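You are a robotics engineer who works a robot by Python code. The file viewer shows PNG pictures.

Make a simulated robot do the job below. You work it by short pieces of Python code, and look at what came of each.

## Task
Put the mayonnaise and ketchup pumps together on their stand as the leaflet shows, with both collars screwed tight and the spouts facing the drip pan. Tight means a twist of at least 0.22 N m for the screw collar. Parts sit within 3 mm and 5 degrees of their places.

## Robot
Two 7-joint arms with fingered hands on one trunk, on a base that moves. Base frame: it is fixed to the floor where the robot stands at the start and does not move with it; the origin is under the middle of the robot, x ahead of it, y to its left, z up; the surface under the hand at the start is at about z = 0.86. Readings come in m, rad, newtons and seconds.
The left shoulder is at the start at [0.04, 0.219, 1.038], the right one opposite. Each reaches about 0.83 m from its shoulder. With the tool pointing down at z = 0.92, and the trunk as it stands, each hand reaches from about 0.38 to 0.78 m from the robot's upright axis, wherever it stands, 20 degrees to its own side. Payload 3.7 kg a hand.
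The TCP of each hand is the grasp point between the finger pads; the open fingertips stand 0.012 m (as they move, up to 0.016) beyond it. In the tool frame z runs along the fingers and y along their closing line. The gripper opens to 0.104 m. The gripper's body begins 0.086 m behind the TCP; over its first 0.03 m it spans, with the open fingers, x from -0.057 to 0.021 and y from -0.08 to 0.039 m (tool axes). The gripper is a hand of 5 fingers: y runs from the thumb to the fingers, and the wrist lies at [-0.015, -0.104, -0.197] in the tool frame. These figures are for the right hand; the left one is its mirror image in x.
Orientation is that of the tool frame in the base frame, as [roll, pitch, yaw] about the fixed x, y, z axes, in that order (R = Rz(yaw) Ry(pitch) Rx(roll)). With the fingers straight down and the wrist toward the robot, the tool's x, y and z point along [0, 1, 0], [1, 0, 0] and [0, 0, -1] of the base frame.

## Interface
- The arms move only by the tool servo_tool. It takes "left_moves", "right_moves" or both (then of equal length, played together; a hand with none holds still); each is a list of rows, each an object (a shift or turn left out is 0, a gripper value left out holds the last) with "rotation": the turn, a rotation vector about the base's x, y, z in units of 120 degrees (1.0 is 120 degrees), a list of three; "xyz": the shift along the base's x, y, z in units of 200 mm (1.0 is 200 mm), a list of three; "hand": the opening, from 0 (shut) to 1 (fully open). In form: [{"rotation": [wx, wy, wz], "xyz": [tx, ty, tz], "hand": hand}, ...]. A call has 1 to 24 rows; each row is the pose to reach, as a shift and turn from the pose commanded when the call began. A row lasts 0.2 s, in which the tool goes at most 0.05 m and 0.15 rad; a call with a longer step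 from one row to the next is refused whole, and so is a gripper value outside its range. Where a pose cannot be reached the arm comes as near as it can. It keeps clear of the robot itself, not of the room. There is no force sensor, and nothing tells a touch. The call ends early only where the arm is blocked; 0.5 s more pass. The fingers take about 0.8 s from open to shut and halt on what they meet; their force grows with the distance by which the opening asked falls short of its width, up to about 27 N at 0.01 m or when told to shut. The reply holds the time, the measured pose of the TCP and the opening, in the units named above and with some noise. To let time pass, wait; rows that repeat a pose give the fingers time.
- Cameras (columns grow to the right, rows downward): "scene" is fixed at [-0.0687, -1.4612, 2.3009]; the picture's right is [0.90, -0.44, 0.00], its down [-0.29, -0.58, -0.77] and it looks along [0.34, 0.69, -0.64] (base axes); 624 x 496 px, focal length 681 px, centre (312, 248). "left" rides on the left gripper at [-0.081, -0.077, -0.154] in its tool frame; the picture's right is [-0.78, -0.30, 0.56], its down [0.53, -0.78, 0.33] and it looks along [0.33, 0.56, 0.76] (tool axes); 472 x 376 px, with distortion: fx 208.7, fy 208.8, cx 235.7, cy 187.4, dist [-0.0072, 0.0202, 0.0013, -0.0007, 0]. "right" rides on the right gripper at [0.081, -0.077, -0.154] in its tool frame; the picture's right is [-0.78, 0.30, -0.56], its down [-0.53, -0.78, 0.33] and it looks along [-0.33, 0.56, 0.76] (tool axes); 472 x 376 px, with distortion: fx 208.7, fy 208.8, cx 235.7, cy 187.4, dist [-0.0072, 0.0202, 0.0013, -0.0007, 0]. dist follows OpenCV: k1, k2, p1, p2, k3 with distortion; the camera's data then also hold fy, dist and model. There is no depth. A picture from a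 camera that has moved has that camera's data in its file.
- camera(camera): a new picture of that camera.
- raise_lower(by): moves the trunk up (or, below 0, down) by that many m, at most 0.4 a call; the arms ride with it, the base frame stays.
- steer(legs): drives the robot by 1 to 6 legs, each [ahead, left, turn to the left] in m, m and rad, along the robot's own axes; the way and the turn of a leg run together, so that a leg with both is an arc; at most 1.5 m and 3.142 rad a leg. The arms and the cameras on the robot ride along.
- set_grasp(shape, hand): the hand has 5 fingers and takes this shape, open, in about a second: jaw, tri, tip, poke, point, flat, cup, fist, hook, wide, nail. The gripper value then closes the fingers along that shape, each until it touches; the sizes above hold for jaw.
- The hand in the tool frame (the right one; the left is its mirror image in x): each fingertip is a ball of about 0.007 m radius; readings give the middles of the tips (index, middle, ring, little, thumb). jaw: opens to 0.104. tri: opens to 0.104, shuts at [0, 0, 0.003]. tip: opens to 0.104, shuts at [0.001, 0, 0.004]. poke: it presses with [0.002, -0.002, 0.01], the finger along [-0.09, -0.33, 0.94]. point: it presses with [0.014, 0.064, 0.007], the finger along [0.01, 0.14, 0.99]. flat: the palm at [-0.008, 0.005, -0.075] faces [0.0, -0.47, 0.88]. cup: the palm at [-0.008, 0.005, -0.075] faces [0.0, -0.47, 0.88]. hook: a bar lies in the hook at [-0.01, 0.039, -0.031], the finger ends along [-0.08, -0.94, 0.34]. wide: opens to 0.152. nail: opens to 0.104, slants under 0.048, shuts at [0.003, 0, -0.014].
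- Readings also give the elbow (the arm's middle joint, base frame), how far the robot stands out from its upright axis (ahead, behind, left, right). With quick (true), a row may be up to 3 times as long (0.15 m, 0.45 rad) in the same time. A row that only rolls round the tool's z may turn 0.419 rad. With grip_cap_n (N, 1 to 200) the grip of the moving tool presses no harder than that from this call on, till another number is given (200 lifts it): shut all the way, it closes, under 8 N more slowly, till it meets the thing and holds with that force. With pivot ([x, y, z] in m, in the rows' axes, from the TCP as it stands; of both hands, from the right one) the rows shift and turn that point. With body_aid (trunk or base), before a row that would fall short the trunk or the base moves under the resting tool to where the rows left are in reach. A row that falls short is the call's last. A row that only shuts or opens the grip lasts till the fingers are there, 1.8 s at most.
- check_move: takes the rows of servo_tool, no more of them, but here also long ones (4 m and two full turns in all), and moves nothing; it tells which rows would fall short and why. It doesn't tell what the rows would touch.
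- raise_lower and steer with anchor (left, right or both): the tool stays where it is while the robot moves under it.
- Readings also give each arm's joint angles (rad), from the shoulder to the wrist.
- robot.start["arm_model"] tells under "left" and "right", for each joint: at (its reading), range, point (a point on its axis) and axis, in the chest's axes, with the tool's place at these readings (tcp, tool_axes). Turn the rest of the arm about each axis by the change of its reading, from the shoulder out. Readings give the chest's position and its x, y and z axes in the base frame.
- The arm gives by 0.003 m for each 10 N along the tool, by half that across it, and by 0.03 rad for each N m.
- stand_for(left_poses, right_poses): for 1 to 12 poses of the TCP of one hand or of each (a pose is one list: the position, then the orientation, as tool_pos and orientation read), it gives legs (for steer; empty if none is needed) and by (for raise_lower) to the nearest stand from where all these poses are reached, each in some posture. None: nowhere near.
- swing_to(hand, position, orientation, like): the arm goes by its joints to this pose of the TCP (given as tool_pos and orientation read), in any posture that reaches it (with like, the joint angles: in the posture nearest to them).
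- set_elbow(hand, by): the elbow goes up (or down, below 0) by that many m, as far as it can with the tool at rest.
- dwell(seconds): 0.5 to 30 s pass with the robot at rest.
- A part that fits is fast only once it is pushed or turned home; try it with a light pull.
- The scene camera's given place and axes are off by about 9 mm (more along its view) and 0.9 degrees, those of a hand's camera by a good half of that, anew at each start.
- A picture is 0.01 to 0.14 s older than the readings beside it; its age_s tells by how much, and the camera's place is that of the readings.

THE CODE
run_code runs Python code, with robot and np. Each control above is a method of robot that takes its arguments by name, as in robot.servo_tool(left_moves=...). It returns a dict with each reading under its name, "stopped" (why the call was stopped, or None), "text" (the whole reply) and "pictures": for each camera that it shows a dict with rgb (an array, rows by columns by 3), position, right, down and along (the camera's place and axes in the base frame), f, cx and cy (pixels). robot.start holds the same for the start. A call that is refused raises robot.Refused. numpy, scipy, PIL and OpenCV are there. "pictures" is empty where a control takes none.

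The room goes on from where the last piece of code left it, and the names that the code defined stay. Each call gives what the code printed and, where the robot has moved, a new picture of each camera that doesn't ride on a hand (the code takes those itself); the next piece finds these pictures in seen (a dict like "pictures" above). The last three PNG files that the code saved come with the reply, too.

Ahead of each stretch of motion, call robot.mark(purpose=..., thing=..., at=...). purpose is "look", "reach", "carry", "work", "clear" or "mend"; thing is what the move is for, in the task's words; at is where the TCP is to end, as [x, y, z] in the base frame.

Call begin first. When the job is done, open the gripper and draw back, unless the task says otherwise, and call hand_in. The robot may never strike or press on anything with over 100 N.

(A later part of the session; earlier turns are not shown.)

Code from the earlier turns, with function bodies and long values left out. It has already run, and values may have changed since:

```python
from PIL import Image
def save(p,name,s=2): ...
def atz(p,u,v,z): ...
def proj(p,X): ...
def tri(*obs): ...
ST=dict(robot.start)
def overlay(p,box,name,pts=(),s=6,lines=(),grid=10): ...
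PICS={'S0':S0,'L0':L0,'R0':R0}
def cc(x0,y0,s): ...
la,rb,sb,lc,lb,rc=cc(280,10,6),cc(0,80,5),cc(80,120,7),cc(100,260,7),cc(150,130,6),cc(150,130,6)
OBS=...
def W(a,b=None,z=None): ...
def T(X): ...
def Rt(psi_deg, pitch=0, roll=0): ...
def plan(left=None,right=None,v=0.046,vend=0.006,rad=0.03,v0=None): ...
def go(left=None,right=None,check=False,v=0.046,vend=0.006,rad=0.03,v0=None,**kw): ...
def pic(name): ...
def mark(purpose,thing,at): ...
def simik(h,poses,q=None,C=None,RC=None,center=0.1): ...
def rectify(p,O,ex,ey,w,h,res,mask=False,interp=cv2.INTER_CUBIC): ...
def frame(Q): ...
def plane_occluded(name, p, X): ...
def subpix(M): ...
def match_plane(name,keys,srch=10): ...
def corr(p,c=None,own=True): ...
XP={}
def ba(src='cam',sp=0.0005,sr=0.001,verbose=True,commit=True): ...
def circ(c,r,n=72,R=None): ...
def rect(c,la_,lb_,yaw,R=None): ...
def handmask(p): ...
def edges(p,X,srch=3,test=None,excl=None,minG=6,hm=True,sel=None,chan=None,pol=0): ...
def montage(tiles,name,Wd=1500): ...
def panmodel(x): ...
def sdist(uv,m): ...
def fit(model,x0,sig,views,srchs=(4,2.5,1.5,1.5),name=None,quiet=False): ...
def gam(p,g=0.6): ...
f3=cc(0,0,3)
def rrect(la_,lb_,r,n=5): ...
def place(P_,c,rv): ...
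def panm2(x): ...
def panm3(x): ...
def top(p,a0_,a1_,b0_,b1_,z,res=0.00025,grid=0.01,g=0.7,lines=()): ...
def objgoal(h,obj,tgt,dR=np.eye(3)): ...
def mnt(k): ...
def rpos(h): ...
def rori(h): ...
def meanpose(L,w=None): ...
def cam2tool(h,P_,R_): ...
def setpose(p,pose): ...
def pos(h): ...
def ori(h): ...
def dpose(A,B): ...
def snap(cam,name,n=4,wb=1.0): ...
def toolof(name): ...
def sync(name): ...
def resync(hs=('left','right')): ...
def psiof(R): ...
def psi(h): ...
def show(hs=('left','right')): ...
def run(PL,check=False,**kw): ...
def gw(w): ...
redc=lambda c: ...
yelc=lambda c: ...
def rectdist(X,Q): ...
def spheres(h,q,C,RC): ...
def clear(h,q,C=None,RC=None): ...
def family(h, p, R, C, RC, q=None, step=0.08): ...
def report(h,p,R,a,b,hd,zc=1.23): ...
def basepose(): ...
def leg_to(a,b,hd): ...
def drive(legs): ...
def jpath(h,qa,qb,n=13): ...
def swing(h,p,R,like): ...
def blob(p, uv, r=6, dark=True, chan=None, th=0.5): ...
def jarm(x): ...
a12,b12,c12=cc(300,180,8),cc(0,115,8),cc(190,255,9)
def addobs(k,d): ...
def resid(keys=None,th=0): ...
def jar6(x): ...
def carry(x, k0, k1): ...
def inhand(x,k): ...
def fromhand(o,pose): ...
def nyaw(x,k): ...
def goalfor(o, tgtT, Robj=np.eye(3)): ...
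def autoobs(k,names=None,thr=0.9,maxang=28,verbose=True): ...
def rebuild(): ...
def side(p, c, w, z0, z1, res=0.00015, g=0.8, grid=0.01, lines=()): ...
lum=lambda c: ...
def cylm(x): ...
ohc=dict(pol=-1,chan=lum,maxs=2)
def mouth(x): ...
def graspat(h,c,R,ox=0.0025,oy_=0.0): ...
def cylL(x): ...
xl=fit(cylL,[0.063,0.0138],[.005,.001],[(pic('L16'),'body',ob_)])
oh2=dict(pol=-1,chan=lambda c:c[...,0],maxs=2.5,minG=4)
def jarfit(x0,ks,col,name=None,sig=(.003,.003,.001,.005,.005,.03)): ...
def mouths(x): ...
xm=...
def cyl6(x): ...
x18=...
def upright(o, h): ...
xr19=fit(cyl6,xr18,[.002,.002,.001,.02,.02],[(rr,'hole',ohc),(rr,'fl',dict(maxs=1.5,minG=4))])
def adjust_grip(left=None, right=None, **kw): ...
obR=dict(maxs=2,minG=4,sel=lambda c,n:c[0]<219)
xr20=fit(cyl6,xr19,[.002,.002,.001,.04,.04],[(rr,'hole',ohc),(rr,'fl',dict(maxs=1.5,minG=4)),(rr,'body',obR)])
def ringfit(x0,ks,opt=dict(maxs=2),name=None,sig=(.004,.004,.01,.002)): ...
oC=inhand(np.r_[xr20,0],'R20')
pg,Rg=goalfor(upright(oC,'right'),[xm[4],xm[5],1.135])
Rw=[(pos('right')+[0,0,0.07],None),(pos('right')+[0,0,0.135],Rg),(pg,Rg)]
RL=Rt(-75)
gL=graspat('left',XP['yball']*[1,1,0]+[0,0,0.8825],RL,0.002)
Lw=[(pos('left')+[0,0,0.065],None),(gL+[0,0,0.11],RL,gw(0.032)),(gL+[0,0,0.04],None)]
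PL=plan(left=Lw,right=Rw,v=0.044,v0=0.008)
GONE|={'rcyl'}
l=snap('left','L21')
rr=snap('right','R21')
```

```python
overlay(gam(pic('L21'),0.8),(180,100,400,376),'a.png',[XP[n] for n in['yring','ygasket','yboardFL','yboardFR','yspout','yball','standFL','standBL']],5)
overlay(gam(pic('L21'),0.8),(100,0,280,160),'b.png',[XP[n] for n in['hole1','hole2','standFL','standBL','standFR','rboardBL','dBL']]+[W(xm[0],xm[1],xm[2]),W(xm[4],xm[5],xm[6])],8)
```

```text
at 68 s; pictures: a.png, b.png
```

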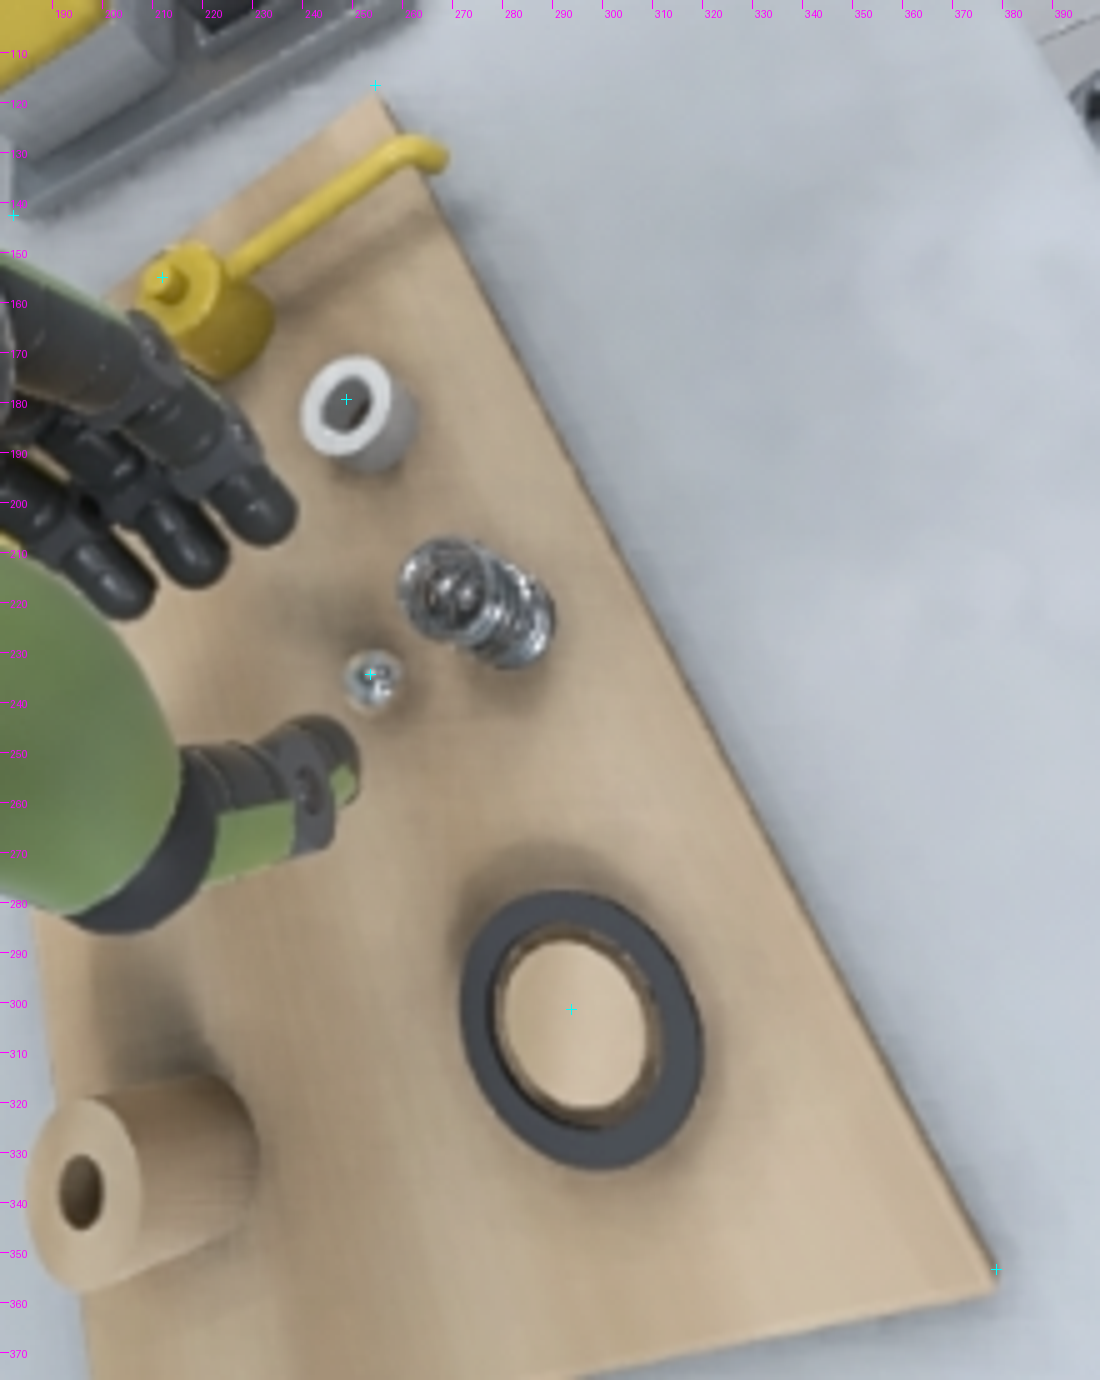

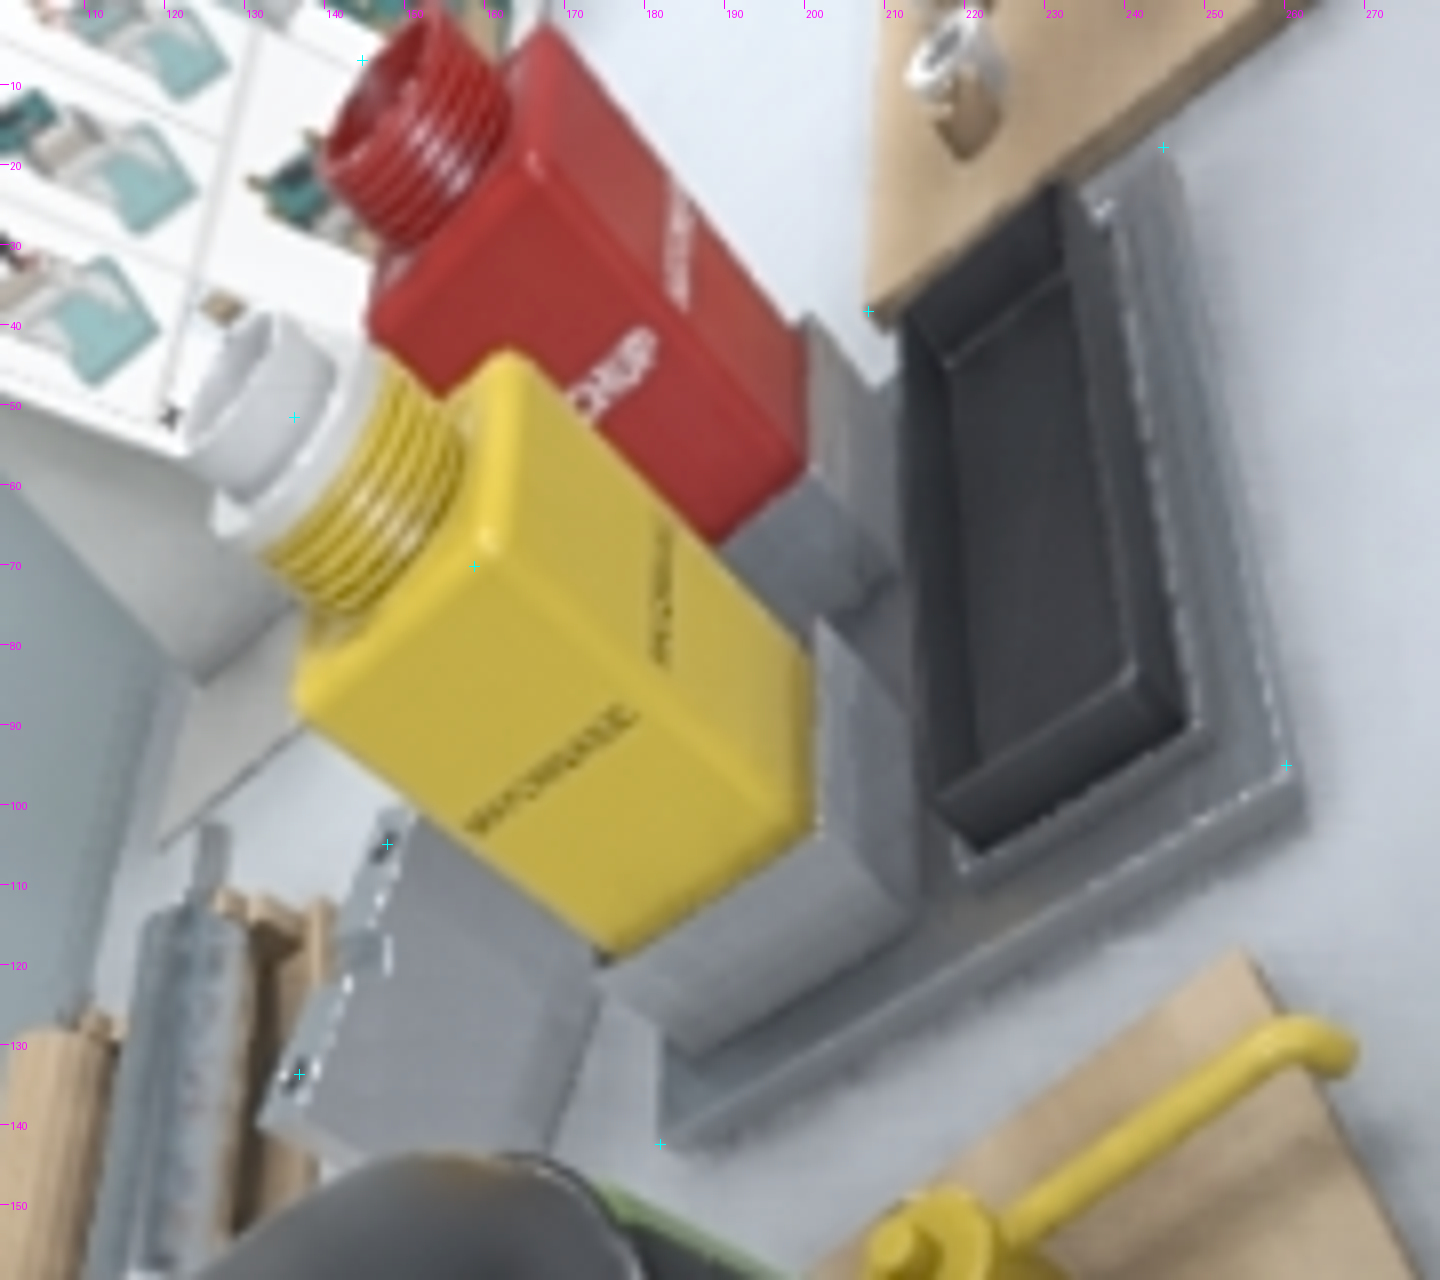

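```python
a21,b21=cc(180,100,5),cc(100,0,8)
addobs('L21',{'yring':a21(346,404),'yboardFL':a21(997,1282),'yboardFR':a21(376,90),'yspout':a21(159,280),'yball':a21(374,680),'hole1':b21(295,1078),'hole2':b21(382,848),'standFL':b21(1290,773),'standBL':b21(661,1148),'rboardBL':b21(866,319),'ygasket':a21(580,1025)})
def circobs(k,n,r,opt,z=None):
    p=pic(k); X=T(XP[n]); 
    if k in OBS[n]: X=T(atz(p,*OBS[n][k],X[2]))
    x=fit(lambda x:{'c':circ(W(x[0],x[1],X[2]),x[2])},[X[0],X[1],r],[.003,.003,.001],[(p,'c',opt)],srchs=(2.5,1.5),quiet=True); OBS[n][k]=tuple(proj(p,W(x[0],x[1],X[2]))); return x[2]
print([circobs(k,'ygasket',0.02,dict(pol=-1,chan=lum)) for k in('L12','L15','L21')],[circobs(k,'rgasket',0.02,dict(pol=-1,chan=lum)) for k in('R0','R12','R18')])
print([circobs(k,'yring',0.012,dict(pol=1,chan=lum)) for k in('L0','L6','L12','L15','L18','L21')],[circobs(k,'rring',0.012,dict(pol=1,chan=lum)) for k in('L0','L4','L6','R12','R13','R15','R18','R21')])
addobs('R21',{'standFR':f3(437,1004),'rpiston':f3(795,1048),'yholder':f3(0,0)}); del OBS['yholder']
addobs('L18',{'yholder':blob(PICS['L18'],f3(540,984),4),'standFL':f3(968,1004)}); addobs('L21',{'yholder':blob(PICS['L21'],a21(81,1192),11)})
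rebuild(); resid(['L21','R21'],0.6)
def sphere(c,r,n=300):
    i=np.arange(n)+.5; ph=np.arccos(1-2*i/n); t=np.pi*(1+5**.5)*i; return c+r*np.stack([np.cos(t)*np.sin(ph),np.sin(t)*np.sin(ph),np.cos(ph)],1)
blue=lambda c:c[...,2]-c[...,0]
obl=dict(chan=blue,pol=1,minG=2,maxs=2)
xb=fit(lambda x:{'b':sphere(W(x[:3]),x[3])},[*T(XP['yball']),0.006],[.002,.002,.003,.001],[(pic(k),'b',obl) for k in('L21','L15','L12','L6','L18')],name='a.png')
rr=pic('R21'); l=pic('L21')
xm2=fit(mouths,xm,[.003,.003,.003,.001,.003,.003,.003],[(pic('R15'),'y',oh2),(pic('L18'),'y',oh2),(pic('L18'),'r',oh2),(rr,'r',dict(oh2,chan=redc,sel=lambda c,n:n[0]<0.5))])
x21=fit(cyl6,fromhand(oC,toolof('R21'))[:5],[.002,.002,.0007,.05,.05],[(rr,'hole',ohc),(rr,'fl',dict(maxs=1.5,minG=4)),(rr,'body',dict(obR,maxs=3)),(rr,'tube',dict(maxs=3,sel=lambda c,n:178<c[0]<188))],name='b.png'); print(inhand(np.r_[x21,0],'R21')[0],oC[0])
```

```text
[np.float64(0.02113019874413498), np.float64(0.020363632961889984), np.float64(0.02040786875537263)] [np.float64(0.020051690130471325), np.float64(0.02032083477453504), np.float64(0.0200829777873751)]
[np.float64(0.01205212404179224), np.float64(0.012110478020286227), np.float64(0.012154188441873165), np.float64(0.01207659329755314), np.float64(0.012095267858146696), np.float64(0.012038033669715864)] [np.float64(0.012004339354713005), np.float64(0.011918170020898825), np.float64(0.011981908172842358), np.float64(0.012066081580373618), np.float64(0.01211709078033884), np.float64(0.01210004143988682), np.float64(0.012086122754248838), np.float64(0.01211189109616324)]
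cam obs rms 0.53 pose chi2 26.7 n 126 cost 330.2
scene [ 0.0234 -0.0099  0.0123  0.0022  0.0011  0.0022] +- [0.0011 0.001  0.001  0.0023 0.0023 0.002 ]
left [ 0.0009  0.0042 -0.      0.0026  0.0011  0.0019] +- [0.0011 0.001  0.0009 0.0007 0.0006 0.0008]
right [ 0.0028  0.0035  0.0088  0.0037 -0.0011 -0.0065] +- [0.0014 0.0012 0.001  0.0008 0.0007 0.0009]
rball [0.4508 0.0841 0.8772] []
rpeg [0.4376 0.0992 0.882 ] []
rpiston [0.4324 0.0396 0.9448] []
rknob [0.389  0.0932 0.8822] []
g1 [0.6574 0.0485 0.8732] []
g2 [ 0.7052 -0.0354  0.9427] []
dBL [0.6583 0.1375 0.8647] []
rboardFL [0.3176 0.2041 0.8679] []
standFR [0.3947 0.231  0.8696] [('R21', [-0.0, 0.7])]
standFL [0.3947 0.4382 0.87  ] []
rring [0.4429 0.1395 0.8847] []
rspout [0.3775 0.1546 0.9016] []
ycyl [0.4856 0.716  0.9938] []
yring [0.4242 0.5707 0.884 ] []
yball [0.4289 0.633  0.8789] []
standBR [0.5531 0.2302 0.8694] []
pkR_BR [0.5396 0.2471 0.9011] []
pkR_BL [0.5393 0.3096 0.902 ] []
pkR_FL [0.4763 0.3091 0.9016] []
pkR_FR [0.4768 0.2472 0.8991] []
recFR [0.4066 0.2479 0.8716] []
recFL [0.4063 0.4238 0.8761] []
rboardBL [0.4853 0.1894 0.8679] []
rpeg2 [0.4428 0.1589 0.8833] []
rcollar [ 0.8133 -0.8612  0.8895] []
ycollar [ 0.8129 -0.3798  0.8891] []
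bar1 [ 0.7657 -0.7507  0.8805] []
bar2 [ 0.8226 -0.7738  0.8783] []
tealc [ 0.7953 -0.7195  0.8927] []
tealb [ 0.843  -0.529   0.8794] []
tealh [ 0.5706 -0.8642  0.8699] []
tealh2 [ 0.5705 -1.024   0.8679] []
dTR [ 0.8013 -0.2827  1.1254] []
dfoot [ 0.8444 -0.281   0.86  ] []
sfoot [ 0.5791 -0.2626  0.8613] []
standBL [0.5536 0.4393 0.869 ] []
hole1 [0.6146 0.4191 0.9195] []
hole2 [0.5921 0.3634 0.9198] []
pkL_BR [0.5406 0.3597 0.8962] []
pkL_FR [0.4756 0.3591 0.8996] []
pkL_BL [0.5399 0.421  0.9032] []
yboardFR [0.4096 0.4689 0.8684] []
ypiston [0.5013 0.6487 0.9448] []
yspout [0.4635 0.5263 0.9006] []
ygasket [0.3983 0.6969 0.8815] []
rcyl [ 0.426  -0.0297  0.9908] []
rgasket [ 0.3364 -0.0221  0.8823] []
whole1 [0.6369 0.5004 0.8936] []
whole2 [0.6049 0.5511 0.8937] []
ypeg2 [0.5282 0.5318 0.8814] []
yboardBR [0.5736 0.507  0.8684] []
yboardFL [0.3499 0.7307 0.8683] []
cradleFL [0.6973 0.4403 0.8641] [('R21', [-0.4, -0.7])]
yholder [0.4859 0.7171 0.9056] []
fit [0.4288 0.6334 0.8799 0.0047] 
 +- [0.0001 0.0001 0.0003 0.0001]
   [('L21', 'b', 27, 0.21), ('L15', 'b', 29, 0.17), ('L12', 'b', 24, 0.28), ('L6', 'b', 24, 0.21), ('L18', 'b', 24, 0.26)]
fit [0.5086 0.39   0.9935 0.016  0.5066 0.2796 0.9945] 
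 +- [0.0003 0.0001 0.0006 0.0001 0.0003 0.0002 0.0012]
   [('R15', 'y', 131, 0.09), ('L18', 'y', 64, 0.1), ('L18', 'r', 88, 0.12), ('R21', 'r', 46, 0.25)]
fit [ 0.5073  0.2794  1.1336  0.0483 -0.0081] 
 +- [0.0004 0.0003 0.0006 0.0081 0.007 ]
   [('R21', 'hole', 20, 0.98), ('R21', 'fl', 31, 0.13), ('R21', 'body', 29, 0.53), ('R21', 'tube', 20, 0.26)]
[-0.0047 -0.001  -0.0003] [-0.0036 -0.0013 -0.0008]
at 68 s; pictures: a.png, b.png
```

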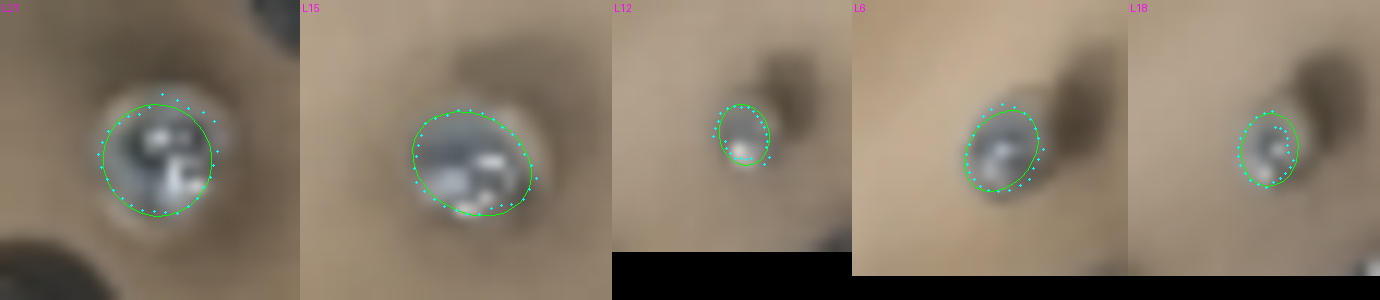

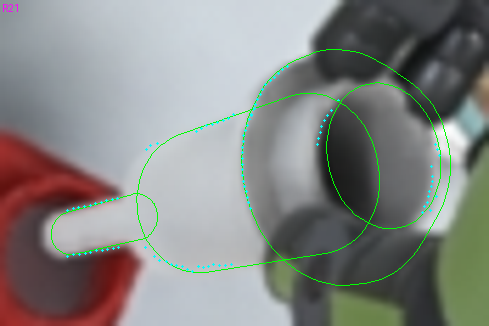

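```python
xt=fit(lambda x:{'t':place(np.r_[circ([0,0,-0.09],x[1]),circ([0,0,-x[0]],x[1])],W(x18[:3]),[x18[3],x18[4],0])},[0.116,0.005],[.01,.001],[(pic('L18'),'t',dict(maxs=3,sel=lambda c,n:c[0]>277))])
def cyl6(x):
    f=lambda P_:place(P_,W(x[:3]),[x[3],x[4],0])
    return {'hole':f(circ([0,0,0],0.0119)),'fl':f(np.r_[circ([0,0,-0.0098],0.0198),circ([0,0,-0.0128],0.0198),circ([0,0,0],0.0141)]),'body':f(np.r_[circ([0,0,-0.02],xl[1]),circ([0,0,-xl[0]],xl[1])]),'tube':f(np.r_[circ([0,0,-0.09],xt[1]),circ([0,0,-xt[0]],xt[1])])}
TILE=900
x21=fit(cyl6,x21,[.002,.002,.0007,.05,.05],[(rr,'hole',dict(ohc,sel=lambda c,n:n[0]<-0.3)),(rr,'fl',dict(maxs=1.5,minG=4)),(rr,'body',dict(obR,maxs=2,minG=2,chan=lambda c:-blue(c)*3,pol=1)),(rr,'tube',dict(maxs=3,sel=lambda c,n:c[0]<186))],name='b.png'); print(inhand(np.r_[x21,0],'R21')[0],oC[0]); TILE=490
snap('scene','S21'); overlay(pic('S21'),(170,140,230,215),'a.png',[],12,[cyl6(x21)['tube'][72:],cyl6(x21)['body'][72:]])
```

```text
fit [0.1172 0.0051] 
 +- [0.0011 0.0002]
   [('L18', 't', 22, 0.07)]
fit [0.5069 0.2791 1.1335 0.0873 0.0169] 
 +- [0.0004 0.0003 0.0007 0.003  0.0036]
   [('R21', 'hole', 5, 1.06), ('R21', 'fl', 30, 0.1), ('R21', 'body', 43, 0.43), ('R21', 'tube', 28, 0.07)]
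[-0.005  -0.0014 -0.0003] [-0.0036 -0.0013 -0.0008]
at 68 s; pictures: b.png, a.png
```

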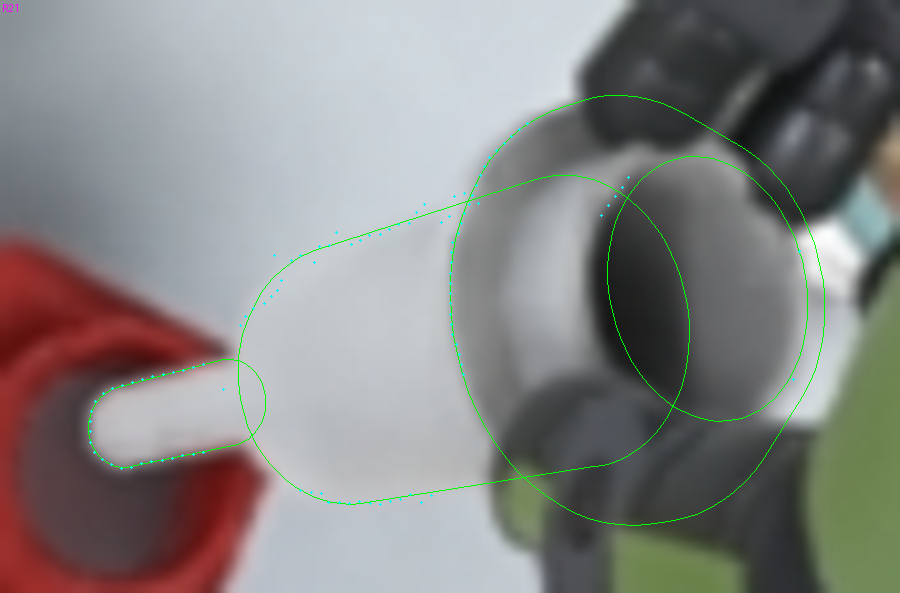

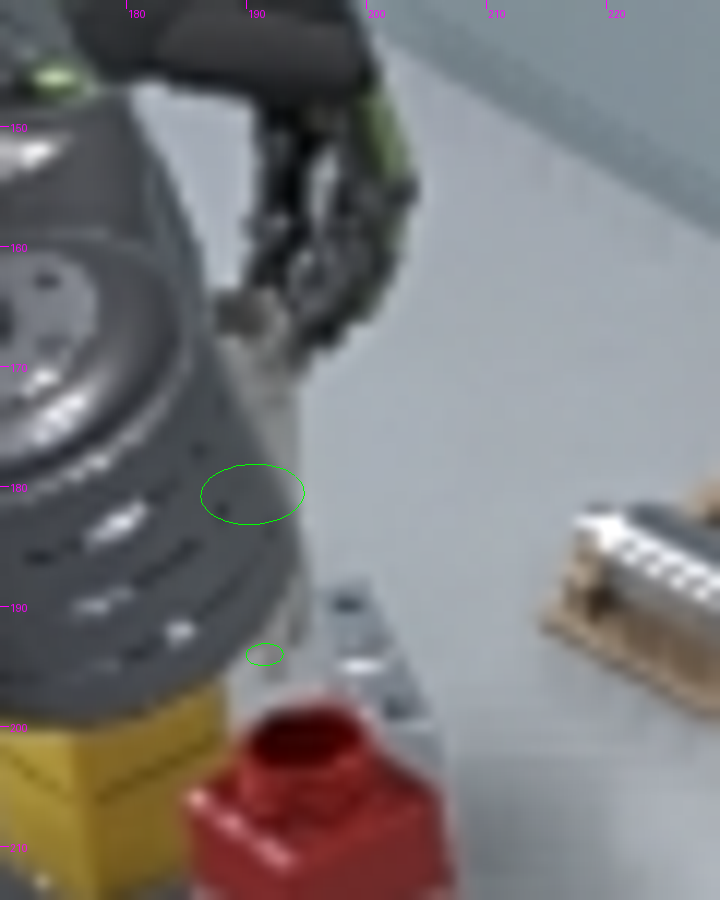

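```python
TILE=900
x21=fit(cyl6,[0.5065,0.2803,1.1315,0.02,0.0],[.003,.003,.004,.08,.08],[(rr,'hole',dict(ohc,maxs=3)),(rr,'fl',dict(maxs=2,minG=4)),(rr,'body',dict(obR,maxs=2,minG=2,chan=lambda c:-blue(c)*3,pol=1,w=0.5)),(rr,'tube',dict(maxs=3,sel=lambda c,n:c[0]<186))],name='b.png'); print(inhand(np.r_[x21,0],'R21')[0],oC[0]); TILE=490
overlay(pic('S21'),(170,140,230,215),'a.png',[],12,[cyl6(x21)['tube'][72:],cyl6(x21)['body'][72:],circ(W(xm2[4:7]),0.016)])
montage([Image.fromarray(gam(PICS[k],0.7)['rgb']).crop((170,190,270,270)).resize((750,600),Image.BICUBIC) for k in('R20','R21')],'c.png')
```

```text
fit [0.5086 0.2775 1.1295 0.0917 0.0229] 
 +- [0.0005 0.0005 0.0011 0.0035 0.0039]
   [('R21', 'hole', 22, 0.59), ('R21', 'fl', 33, 0.13), ('R21', 'body', 43, 0.35), ('R21', 'tube', 28, 0.1)]
[-0.0064  0.0002  0.0038] [-0.0036 -0.0013 -0.0008]
at 68 s; pictures: b.png, a.png, c.png
```

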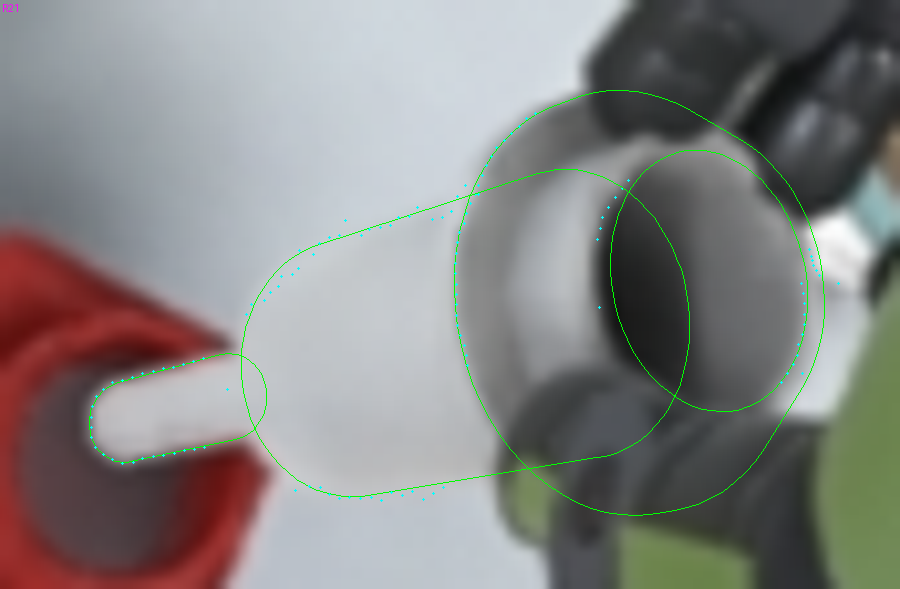

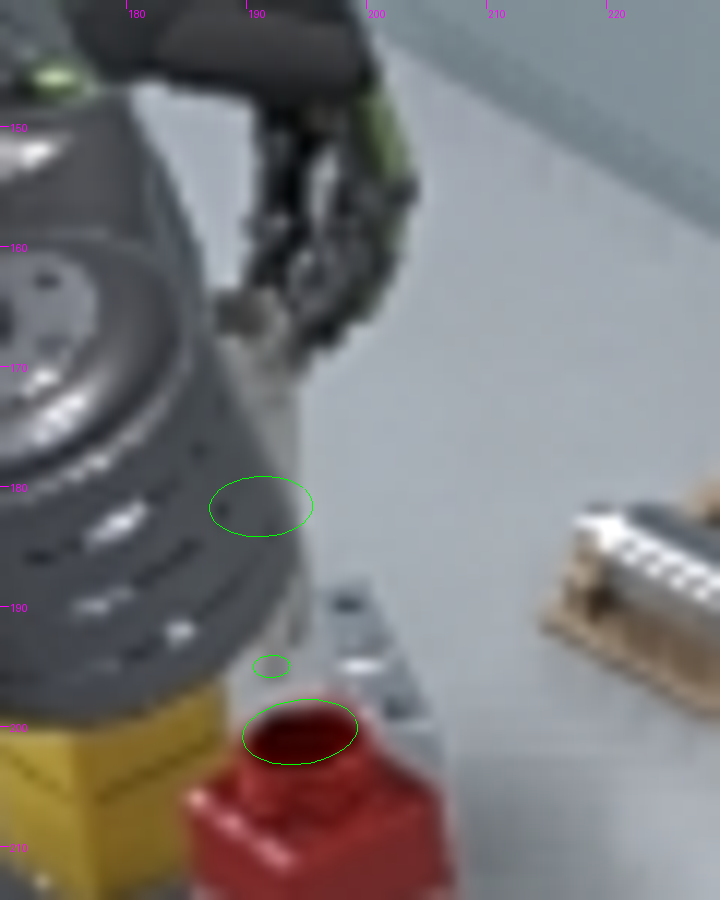

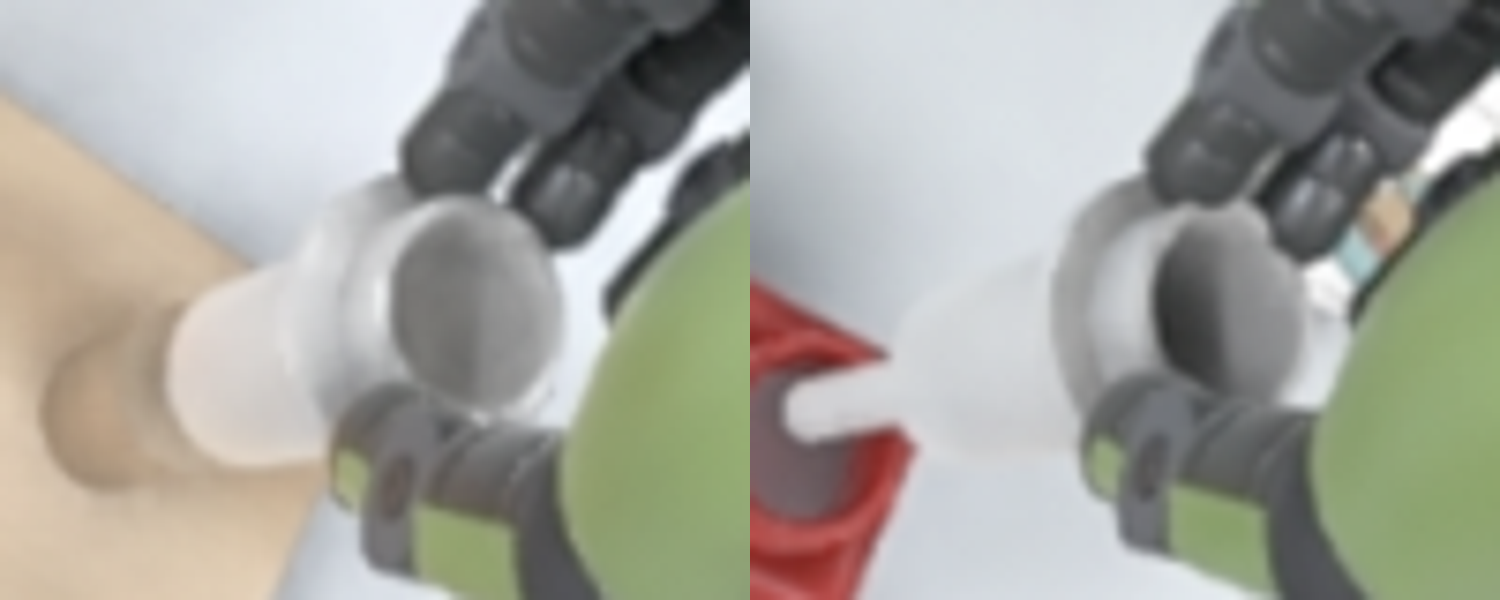

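```python
sync('R21'); oC=inhand(np.array([0.5075,0.2788,1.132,0.072,0.014,0]),'R21')
pg,Rg=goalfor(upright(oC,'right'),[xm2[4],xm2[5],1.064])
mark('carry','pump cylinder',pg-[0,0,0.058])
go(right=[(pg+[0,0,0.055],Rg),(pg,None)],v=0.022,vend=0.006,rad=0.006); show(['right']); print(ST['right_fingertips'])
rr=snap('right','R22'); l=snap('left','L22'); s=snap('scene','S22')
autoobs('R22'); autoobs('L22'); rebuild(); rr=pic('R22'); l=pic('L22')
x22=fromhand(oC,toolof('R22'))[:5]; print(x22); M=cyl6(x22)
ln=[M['body'][72:],M['hole'],circ(W(xm2[4:7]),0.016)]
overlay(gam(rr,0.8),(160,190,270,280),'a.png',[],10,ln); overlay(l,(115,0,185,50),'b.png',[],14,ln+[M['tube'][:72],M['tube'][72:]]); overlay(s,(170,160,230,215),'c.png',[],12,ln)
```

```text
right T [0.5059 0.2835 1.0653] psi -0.15 tilt [ 1.49 -5.67] read-cmd [-1.5 -1.4  0.5] [-2. -1. -2.] w 0.0185 elb [0.293 0.011 1.28 ] q [ 1.75  0.52 -1.69  1.83 -2.11  1.42 -1.8 ]
t 69.8 base [-0.027   0.3709] hd 0.0 chest z 1.2286
[[0.0064, 0.0136, 0.0046], [-0.0107, 0.0152, 0.0044], [-0.0279, 0.0079, -0.0001], [-0.0419, 0.0097, -0.0124], [-0.0001, -0.0203, 0.0035]]
R22 cam-cmd [-1.7 -1.   0.5] [-2. -1. -2.] read-cmd [-1.5 -1.4  0.5] [-2. -1. -2.]
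L22 cam-cmd [ 0.6 -0.7  0.7] [-0.  0.  2.] read-cmd [-0.4  0.1 -0.2] [2. 0. 1.]
R22 [('rring', [-0.3, -0.1]), ('rboardBL', [-0.4, 0.1]), ('rpeg2', [-0.7, -0.0]), ('hole1', [-0.3, -0.1]), ('hole2', [-0.3, -0.2]), ('whole1', [-0.3, -0.2]), ('yboardBR', [-0.5, -0.4]), ('cradleFL', [0.6, 1.1])]
L22 [('standFL', [0.4, 0.3]), ('yring', [0.1, 0.4]), ('rboardBL', [-0.0, 0.7]), ('standBL', [0.1, 0.2]), ('hole1', [-0.2, 0.2]), ('hole2', [-0.2, 0.3]), ('yboardFR', [0.2, 0.5]), ('yspout', [-0.3, 0.2]), ('ygasket', [0.0, 0.6]), ('yboardFL', [0.0, 0.9]), ('yholder', [-0.0, 0.7])]
cam obs rms 0.53 pose chi2 27.9 n 138 cost 335.9
scene [ 0.0235 -0.0098  0.0122  0.002   0.0012  0.0022] +- [0.0011 0.001  0.001  0.0022 0.0023 0.002 ]
left [ 0.0012  0.0043 -0.      0.0026  0.0012  0.002 ] +- [0.0011 0.001  0.0009 0.0007 0.0005 0.0008]
right [ 0.003   0.0036  0.0088  0.0037 -0.0011 -0.0065] +- [0.0013 0.0012 0.0009 0.0007 0.0007 0.0009]
[ 0.5057  0.2786  1.0646 -0.0015 -0.0008]
at 70 s; pictures: scene, a.png, b.png, c.png
```

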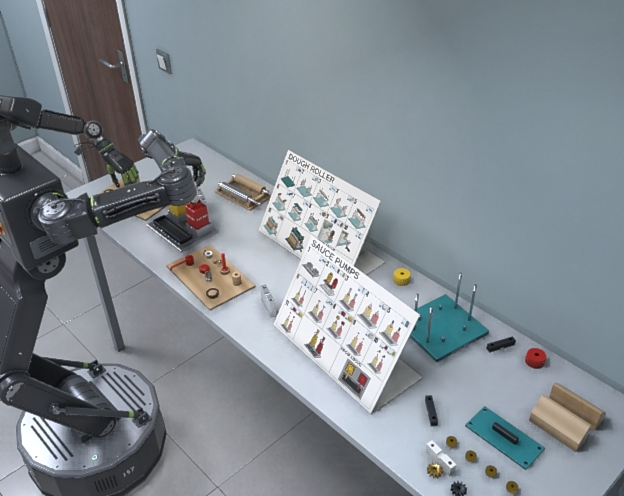

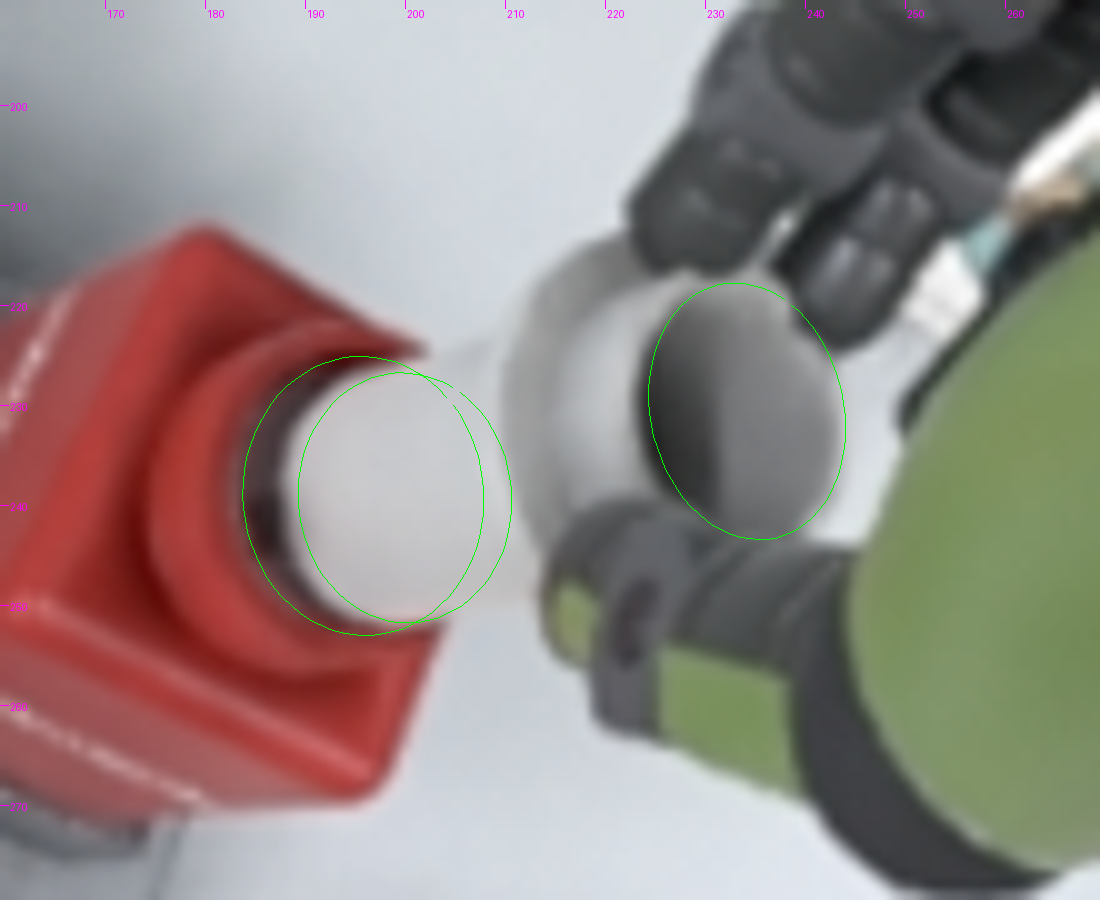

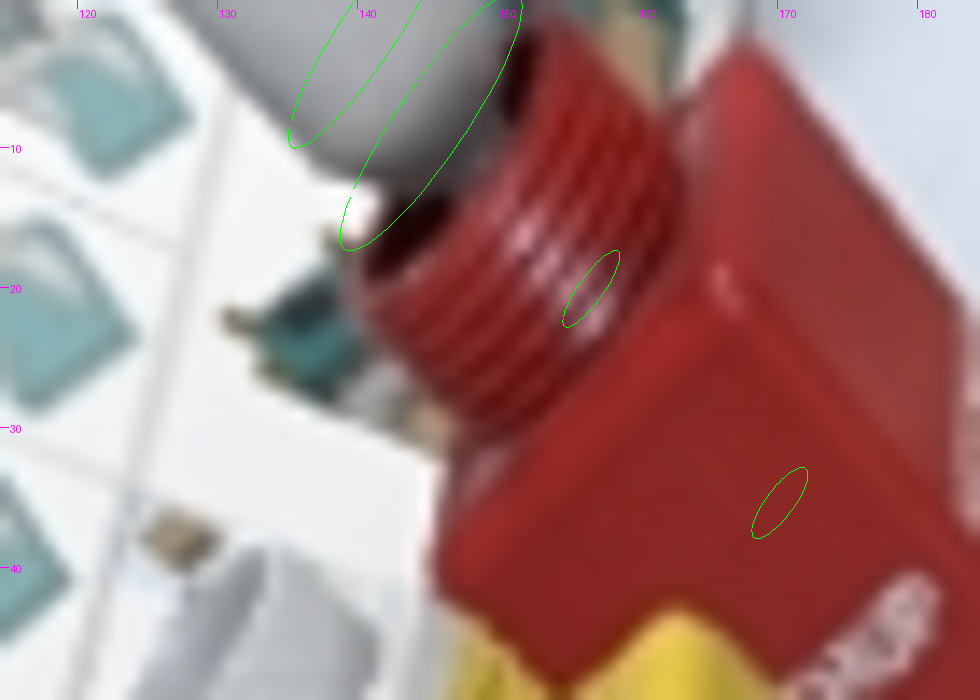

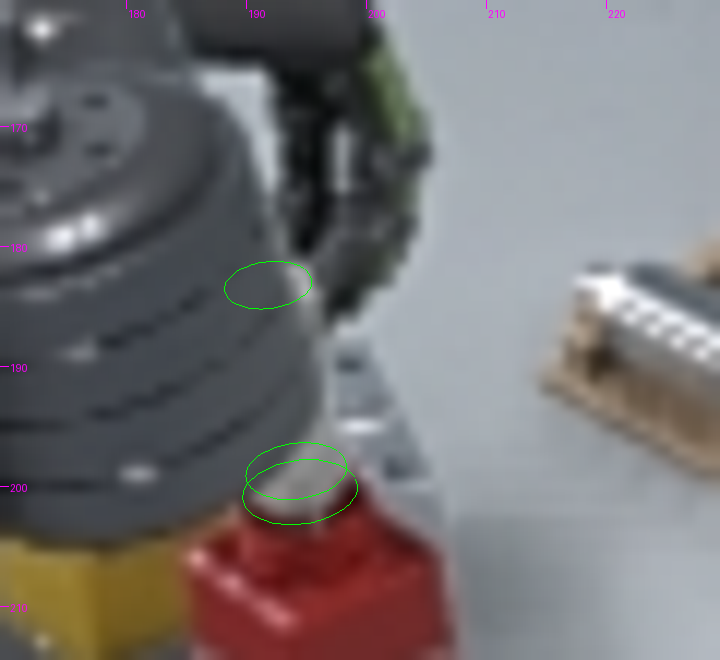

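```python
sync('R22'); sync('L22')
pg=pos('right')+W(0.0008,0.0003,1.0035-x22[2])
BY=np.array([0.4289,0.6331,0.8787]); gL=graspat('left',W(BY)+[0,0,0.0035],RL,0.002,0.0012)
mark('carry','pump cylinder (left hand: reaches the valve ball)',pg)
go(right=[(pg,None)],left=[(gL+[0,0,0.02],RL,gw(0.028)),(gL,None)],v=0.014,vend=0.003,rad=0.006,v0=0.006); show(); print(ST['left_fingertips'],ST['right_fingertips'])
l=snap('left','L23'); rr=snap('right','R23',wb=0.3)
xb=fit(lambda x:{'b':sphere(W(x[:3]),x[3])},[*BY,0.006],[.003,.003,.0005,.001],[(l,'b',dict(maxs=2,minG=2))],name='c.png'); print(inhand(np.r_[xb[:3],0,0,0],'L23')[0])
montage([Image.fromarray(gam(PICS[k],0.8)['rgb']).crop(b).resize((740,700),Image.BICUBIC) for k,b in(('L23',(185,180,290,280)),('R23',(154,160,302,300)))],'a.png')
```

```text
left T [0.4253 0.6332 0.8819] psi -74.95 tilt [ 0.12 -0.  ] read-cmd [-1.3 -0.5 -0.3] [-0. -2.  1.] w 0.031 elb [0.176 0.864 1.209] q [ 1.47  1.08 -1.92  1.63  2.13 -0.73 -1.13]
right T [0.5102 0.2842 1.0079] psi -0.01 tilt [ 1.74 -5.49] read-cmd [3.  0.  3.6] [ 3. -5.  1.] w 0.0183 elb [0.298 0.015 1.247] q [ 1.65  0.52 -1.76  1.82 -2.24  1.35 -1.74]
t 71.3 base [-0.027   0.3709] hd 0.0 chest z 1.2286
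[[-0.007, 0.0212, 0.0033], [0.0123, 0.0204, 0.0035], [0.0276, 0.0216, -0.0003], [0.043, 0.023, -0.0122], [-0.0001, -0.022, 0.0028]] [[0.0064, 0.0136, 0.0046], [-0.0107, 0.0152, 0.0044], [-0.0279, 0.0079, -0.0001], [-0.0419, 0.0097, -0.0124], [-0.0001, -0.0203, 0.0035]]
L23 cam-cmd [-2.2 -2.5  0.7] [-1. -1.  2.] read-cmd [-1.3 -0.5 -0.3] [-0. -2.  1.]
R23 cam-cmd [1.6 0.4 3.8] [ 2. -5.  2.] read-cmd [3.  0.  3.6] [ 3. -5.  1.]
fit [0.4285 0.6336 0.8787 0.0069] 
 +- [0.0004 0.0002 0.0005 0.0001]
   [('L23', 'b', 47, 0.1)]
[ 0.0031 -0.0001  0.0036]
at 71 s; pictures: scene, c.png, a.png
```

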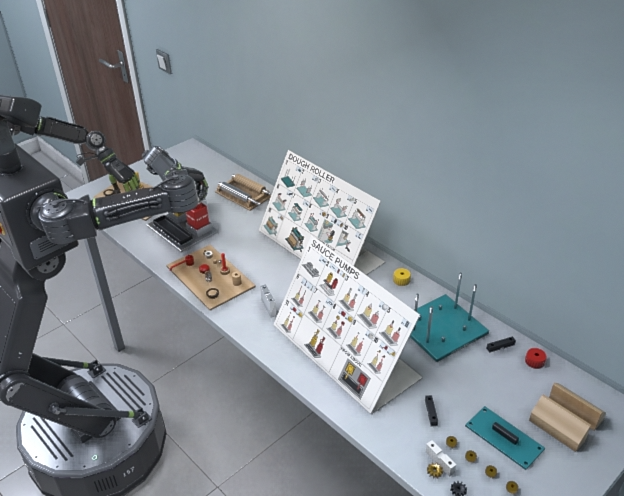

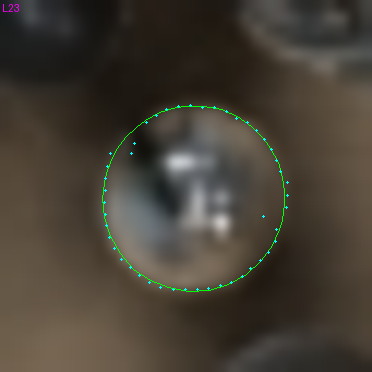

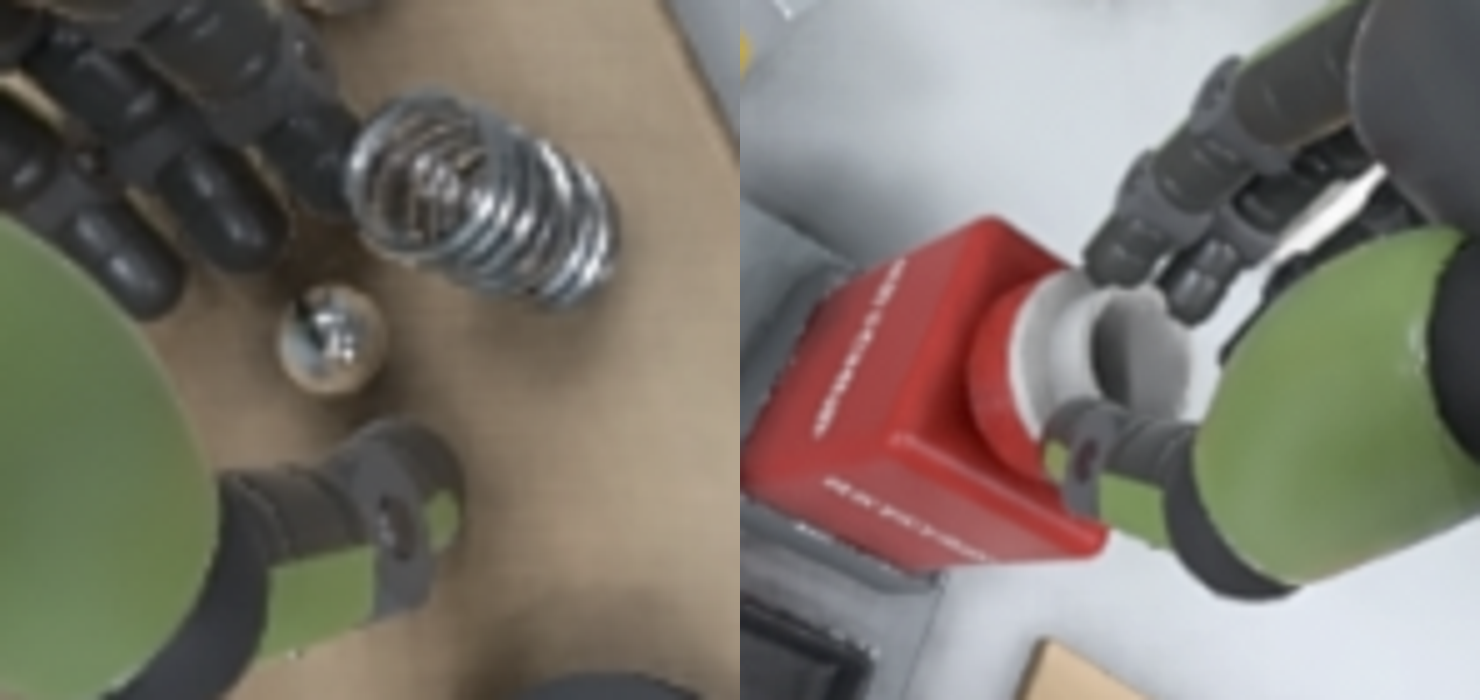

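```python
mark('reach','valve ball (right hand: lets its cylinder go)',pos('left'))
Rl=ori('left')
adjust_grip(right=(np.array([0,0,0.003]),0.0,gw(0.042)),left=(Rl@[0.0008,-0.001,0.0005],gw(0.028),0.0),grip_cap_n=6); show(); print(ST['left_fingertips'])
l=snap('left','L24'); rr=snap('right','R24')
montage([Image.fromarray(gam(PICS[k],0.8)['rgb']).crop(b).resize((740,700),Image.BICUBIC) for k,b in(('L24',(185,180,290,280)),('R24',(154,160,302,300)))],'a.png')
```

```text
left T [0.4263 0.6338 0.8817] psi -74.84 tilt [0.1  0.06] read-cmd [-0.8 -1.2  0. ] [ 1. -2.  3.] w 0.0029 elb [0.176 0.865 1.207] q [ 1.47  1.08 -1.92  1.62  2.14 -0.74 -1.14]
right T [0.5085 0.2837 1.0086] psi -0.10 tilt [ 1.44 -5.55] read-cmd [ 1.2 -0.5  1.3] [ 2.  0. -0.] w 0.0413 elb [0.297 0.015 1.252] q [ 1.65  0.52 -1.75  1.82 -2.23  1.35 -1.74]
t 73.2 base [-0.027   0.3709] hd 0.1 chest z 1.2286
[[-0.0073, 0.007, 0.0037], [0.012, 0.0094, 0.0032], [0.027, 0.0021, 0.0005], [0.0425, 0.0057, -0.0119], [0.0005, -0.0116, 0.004]]
L24 cam-cmd [-1.3 -1.   1.4] [-1. -1.  2.] read-cmd [-0.8 -1.2  0. ] [ 1. -2.  3.]
R24 cam-cmd [ 1.4 -0.3  1.2] [ 1. -1. -0.] read-cmd [ 1.2 -0.5  1.3] [ 2.  0. -0.]
at 73 s; pictures: scene, a.png
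```

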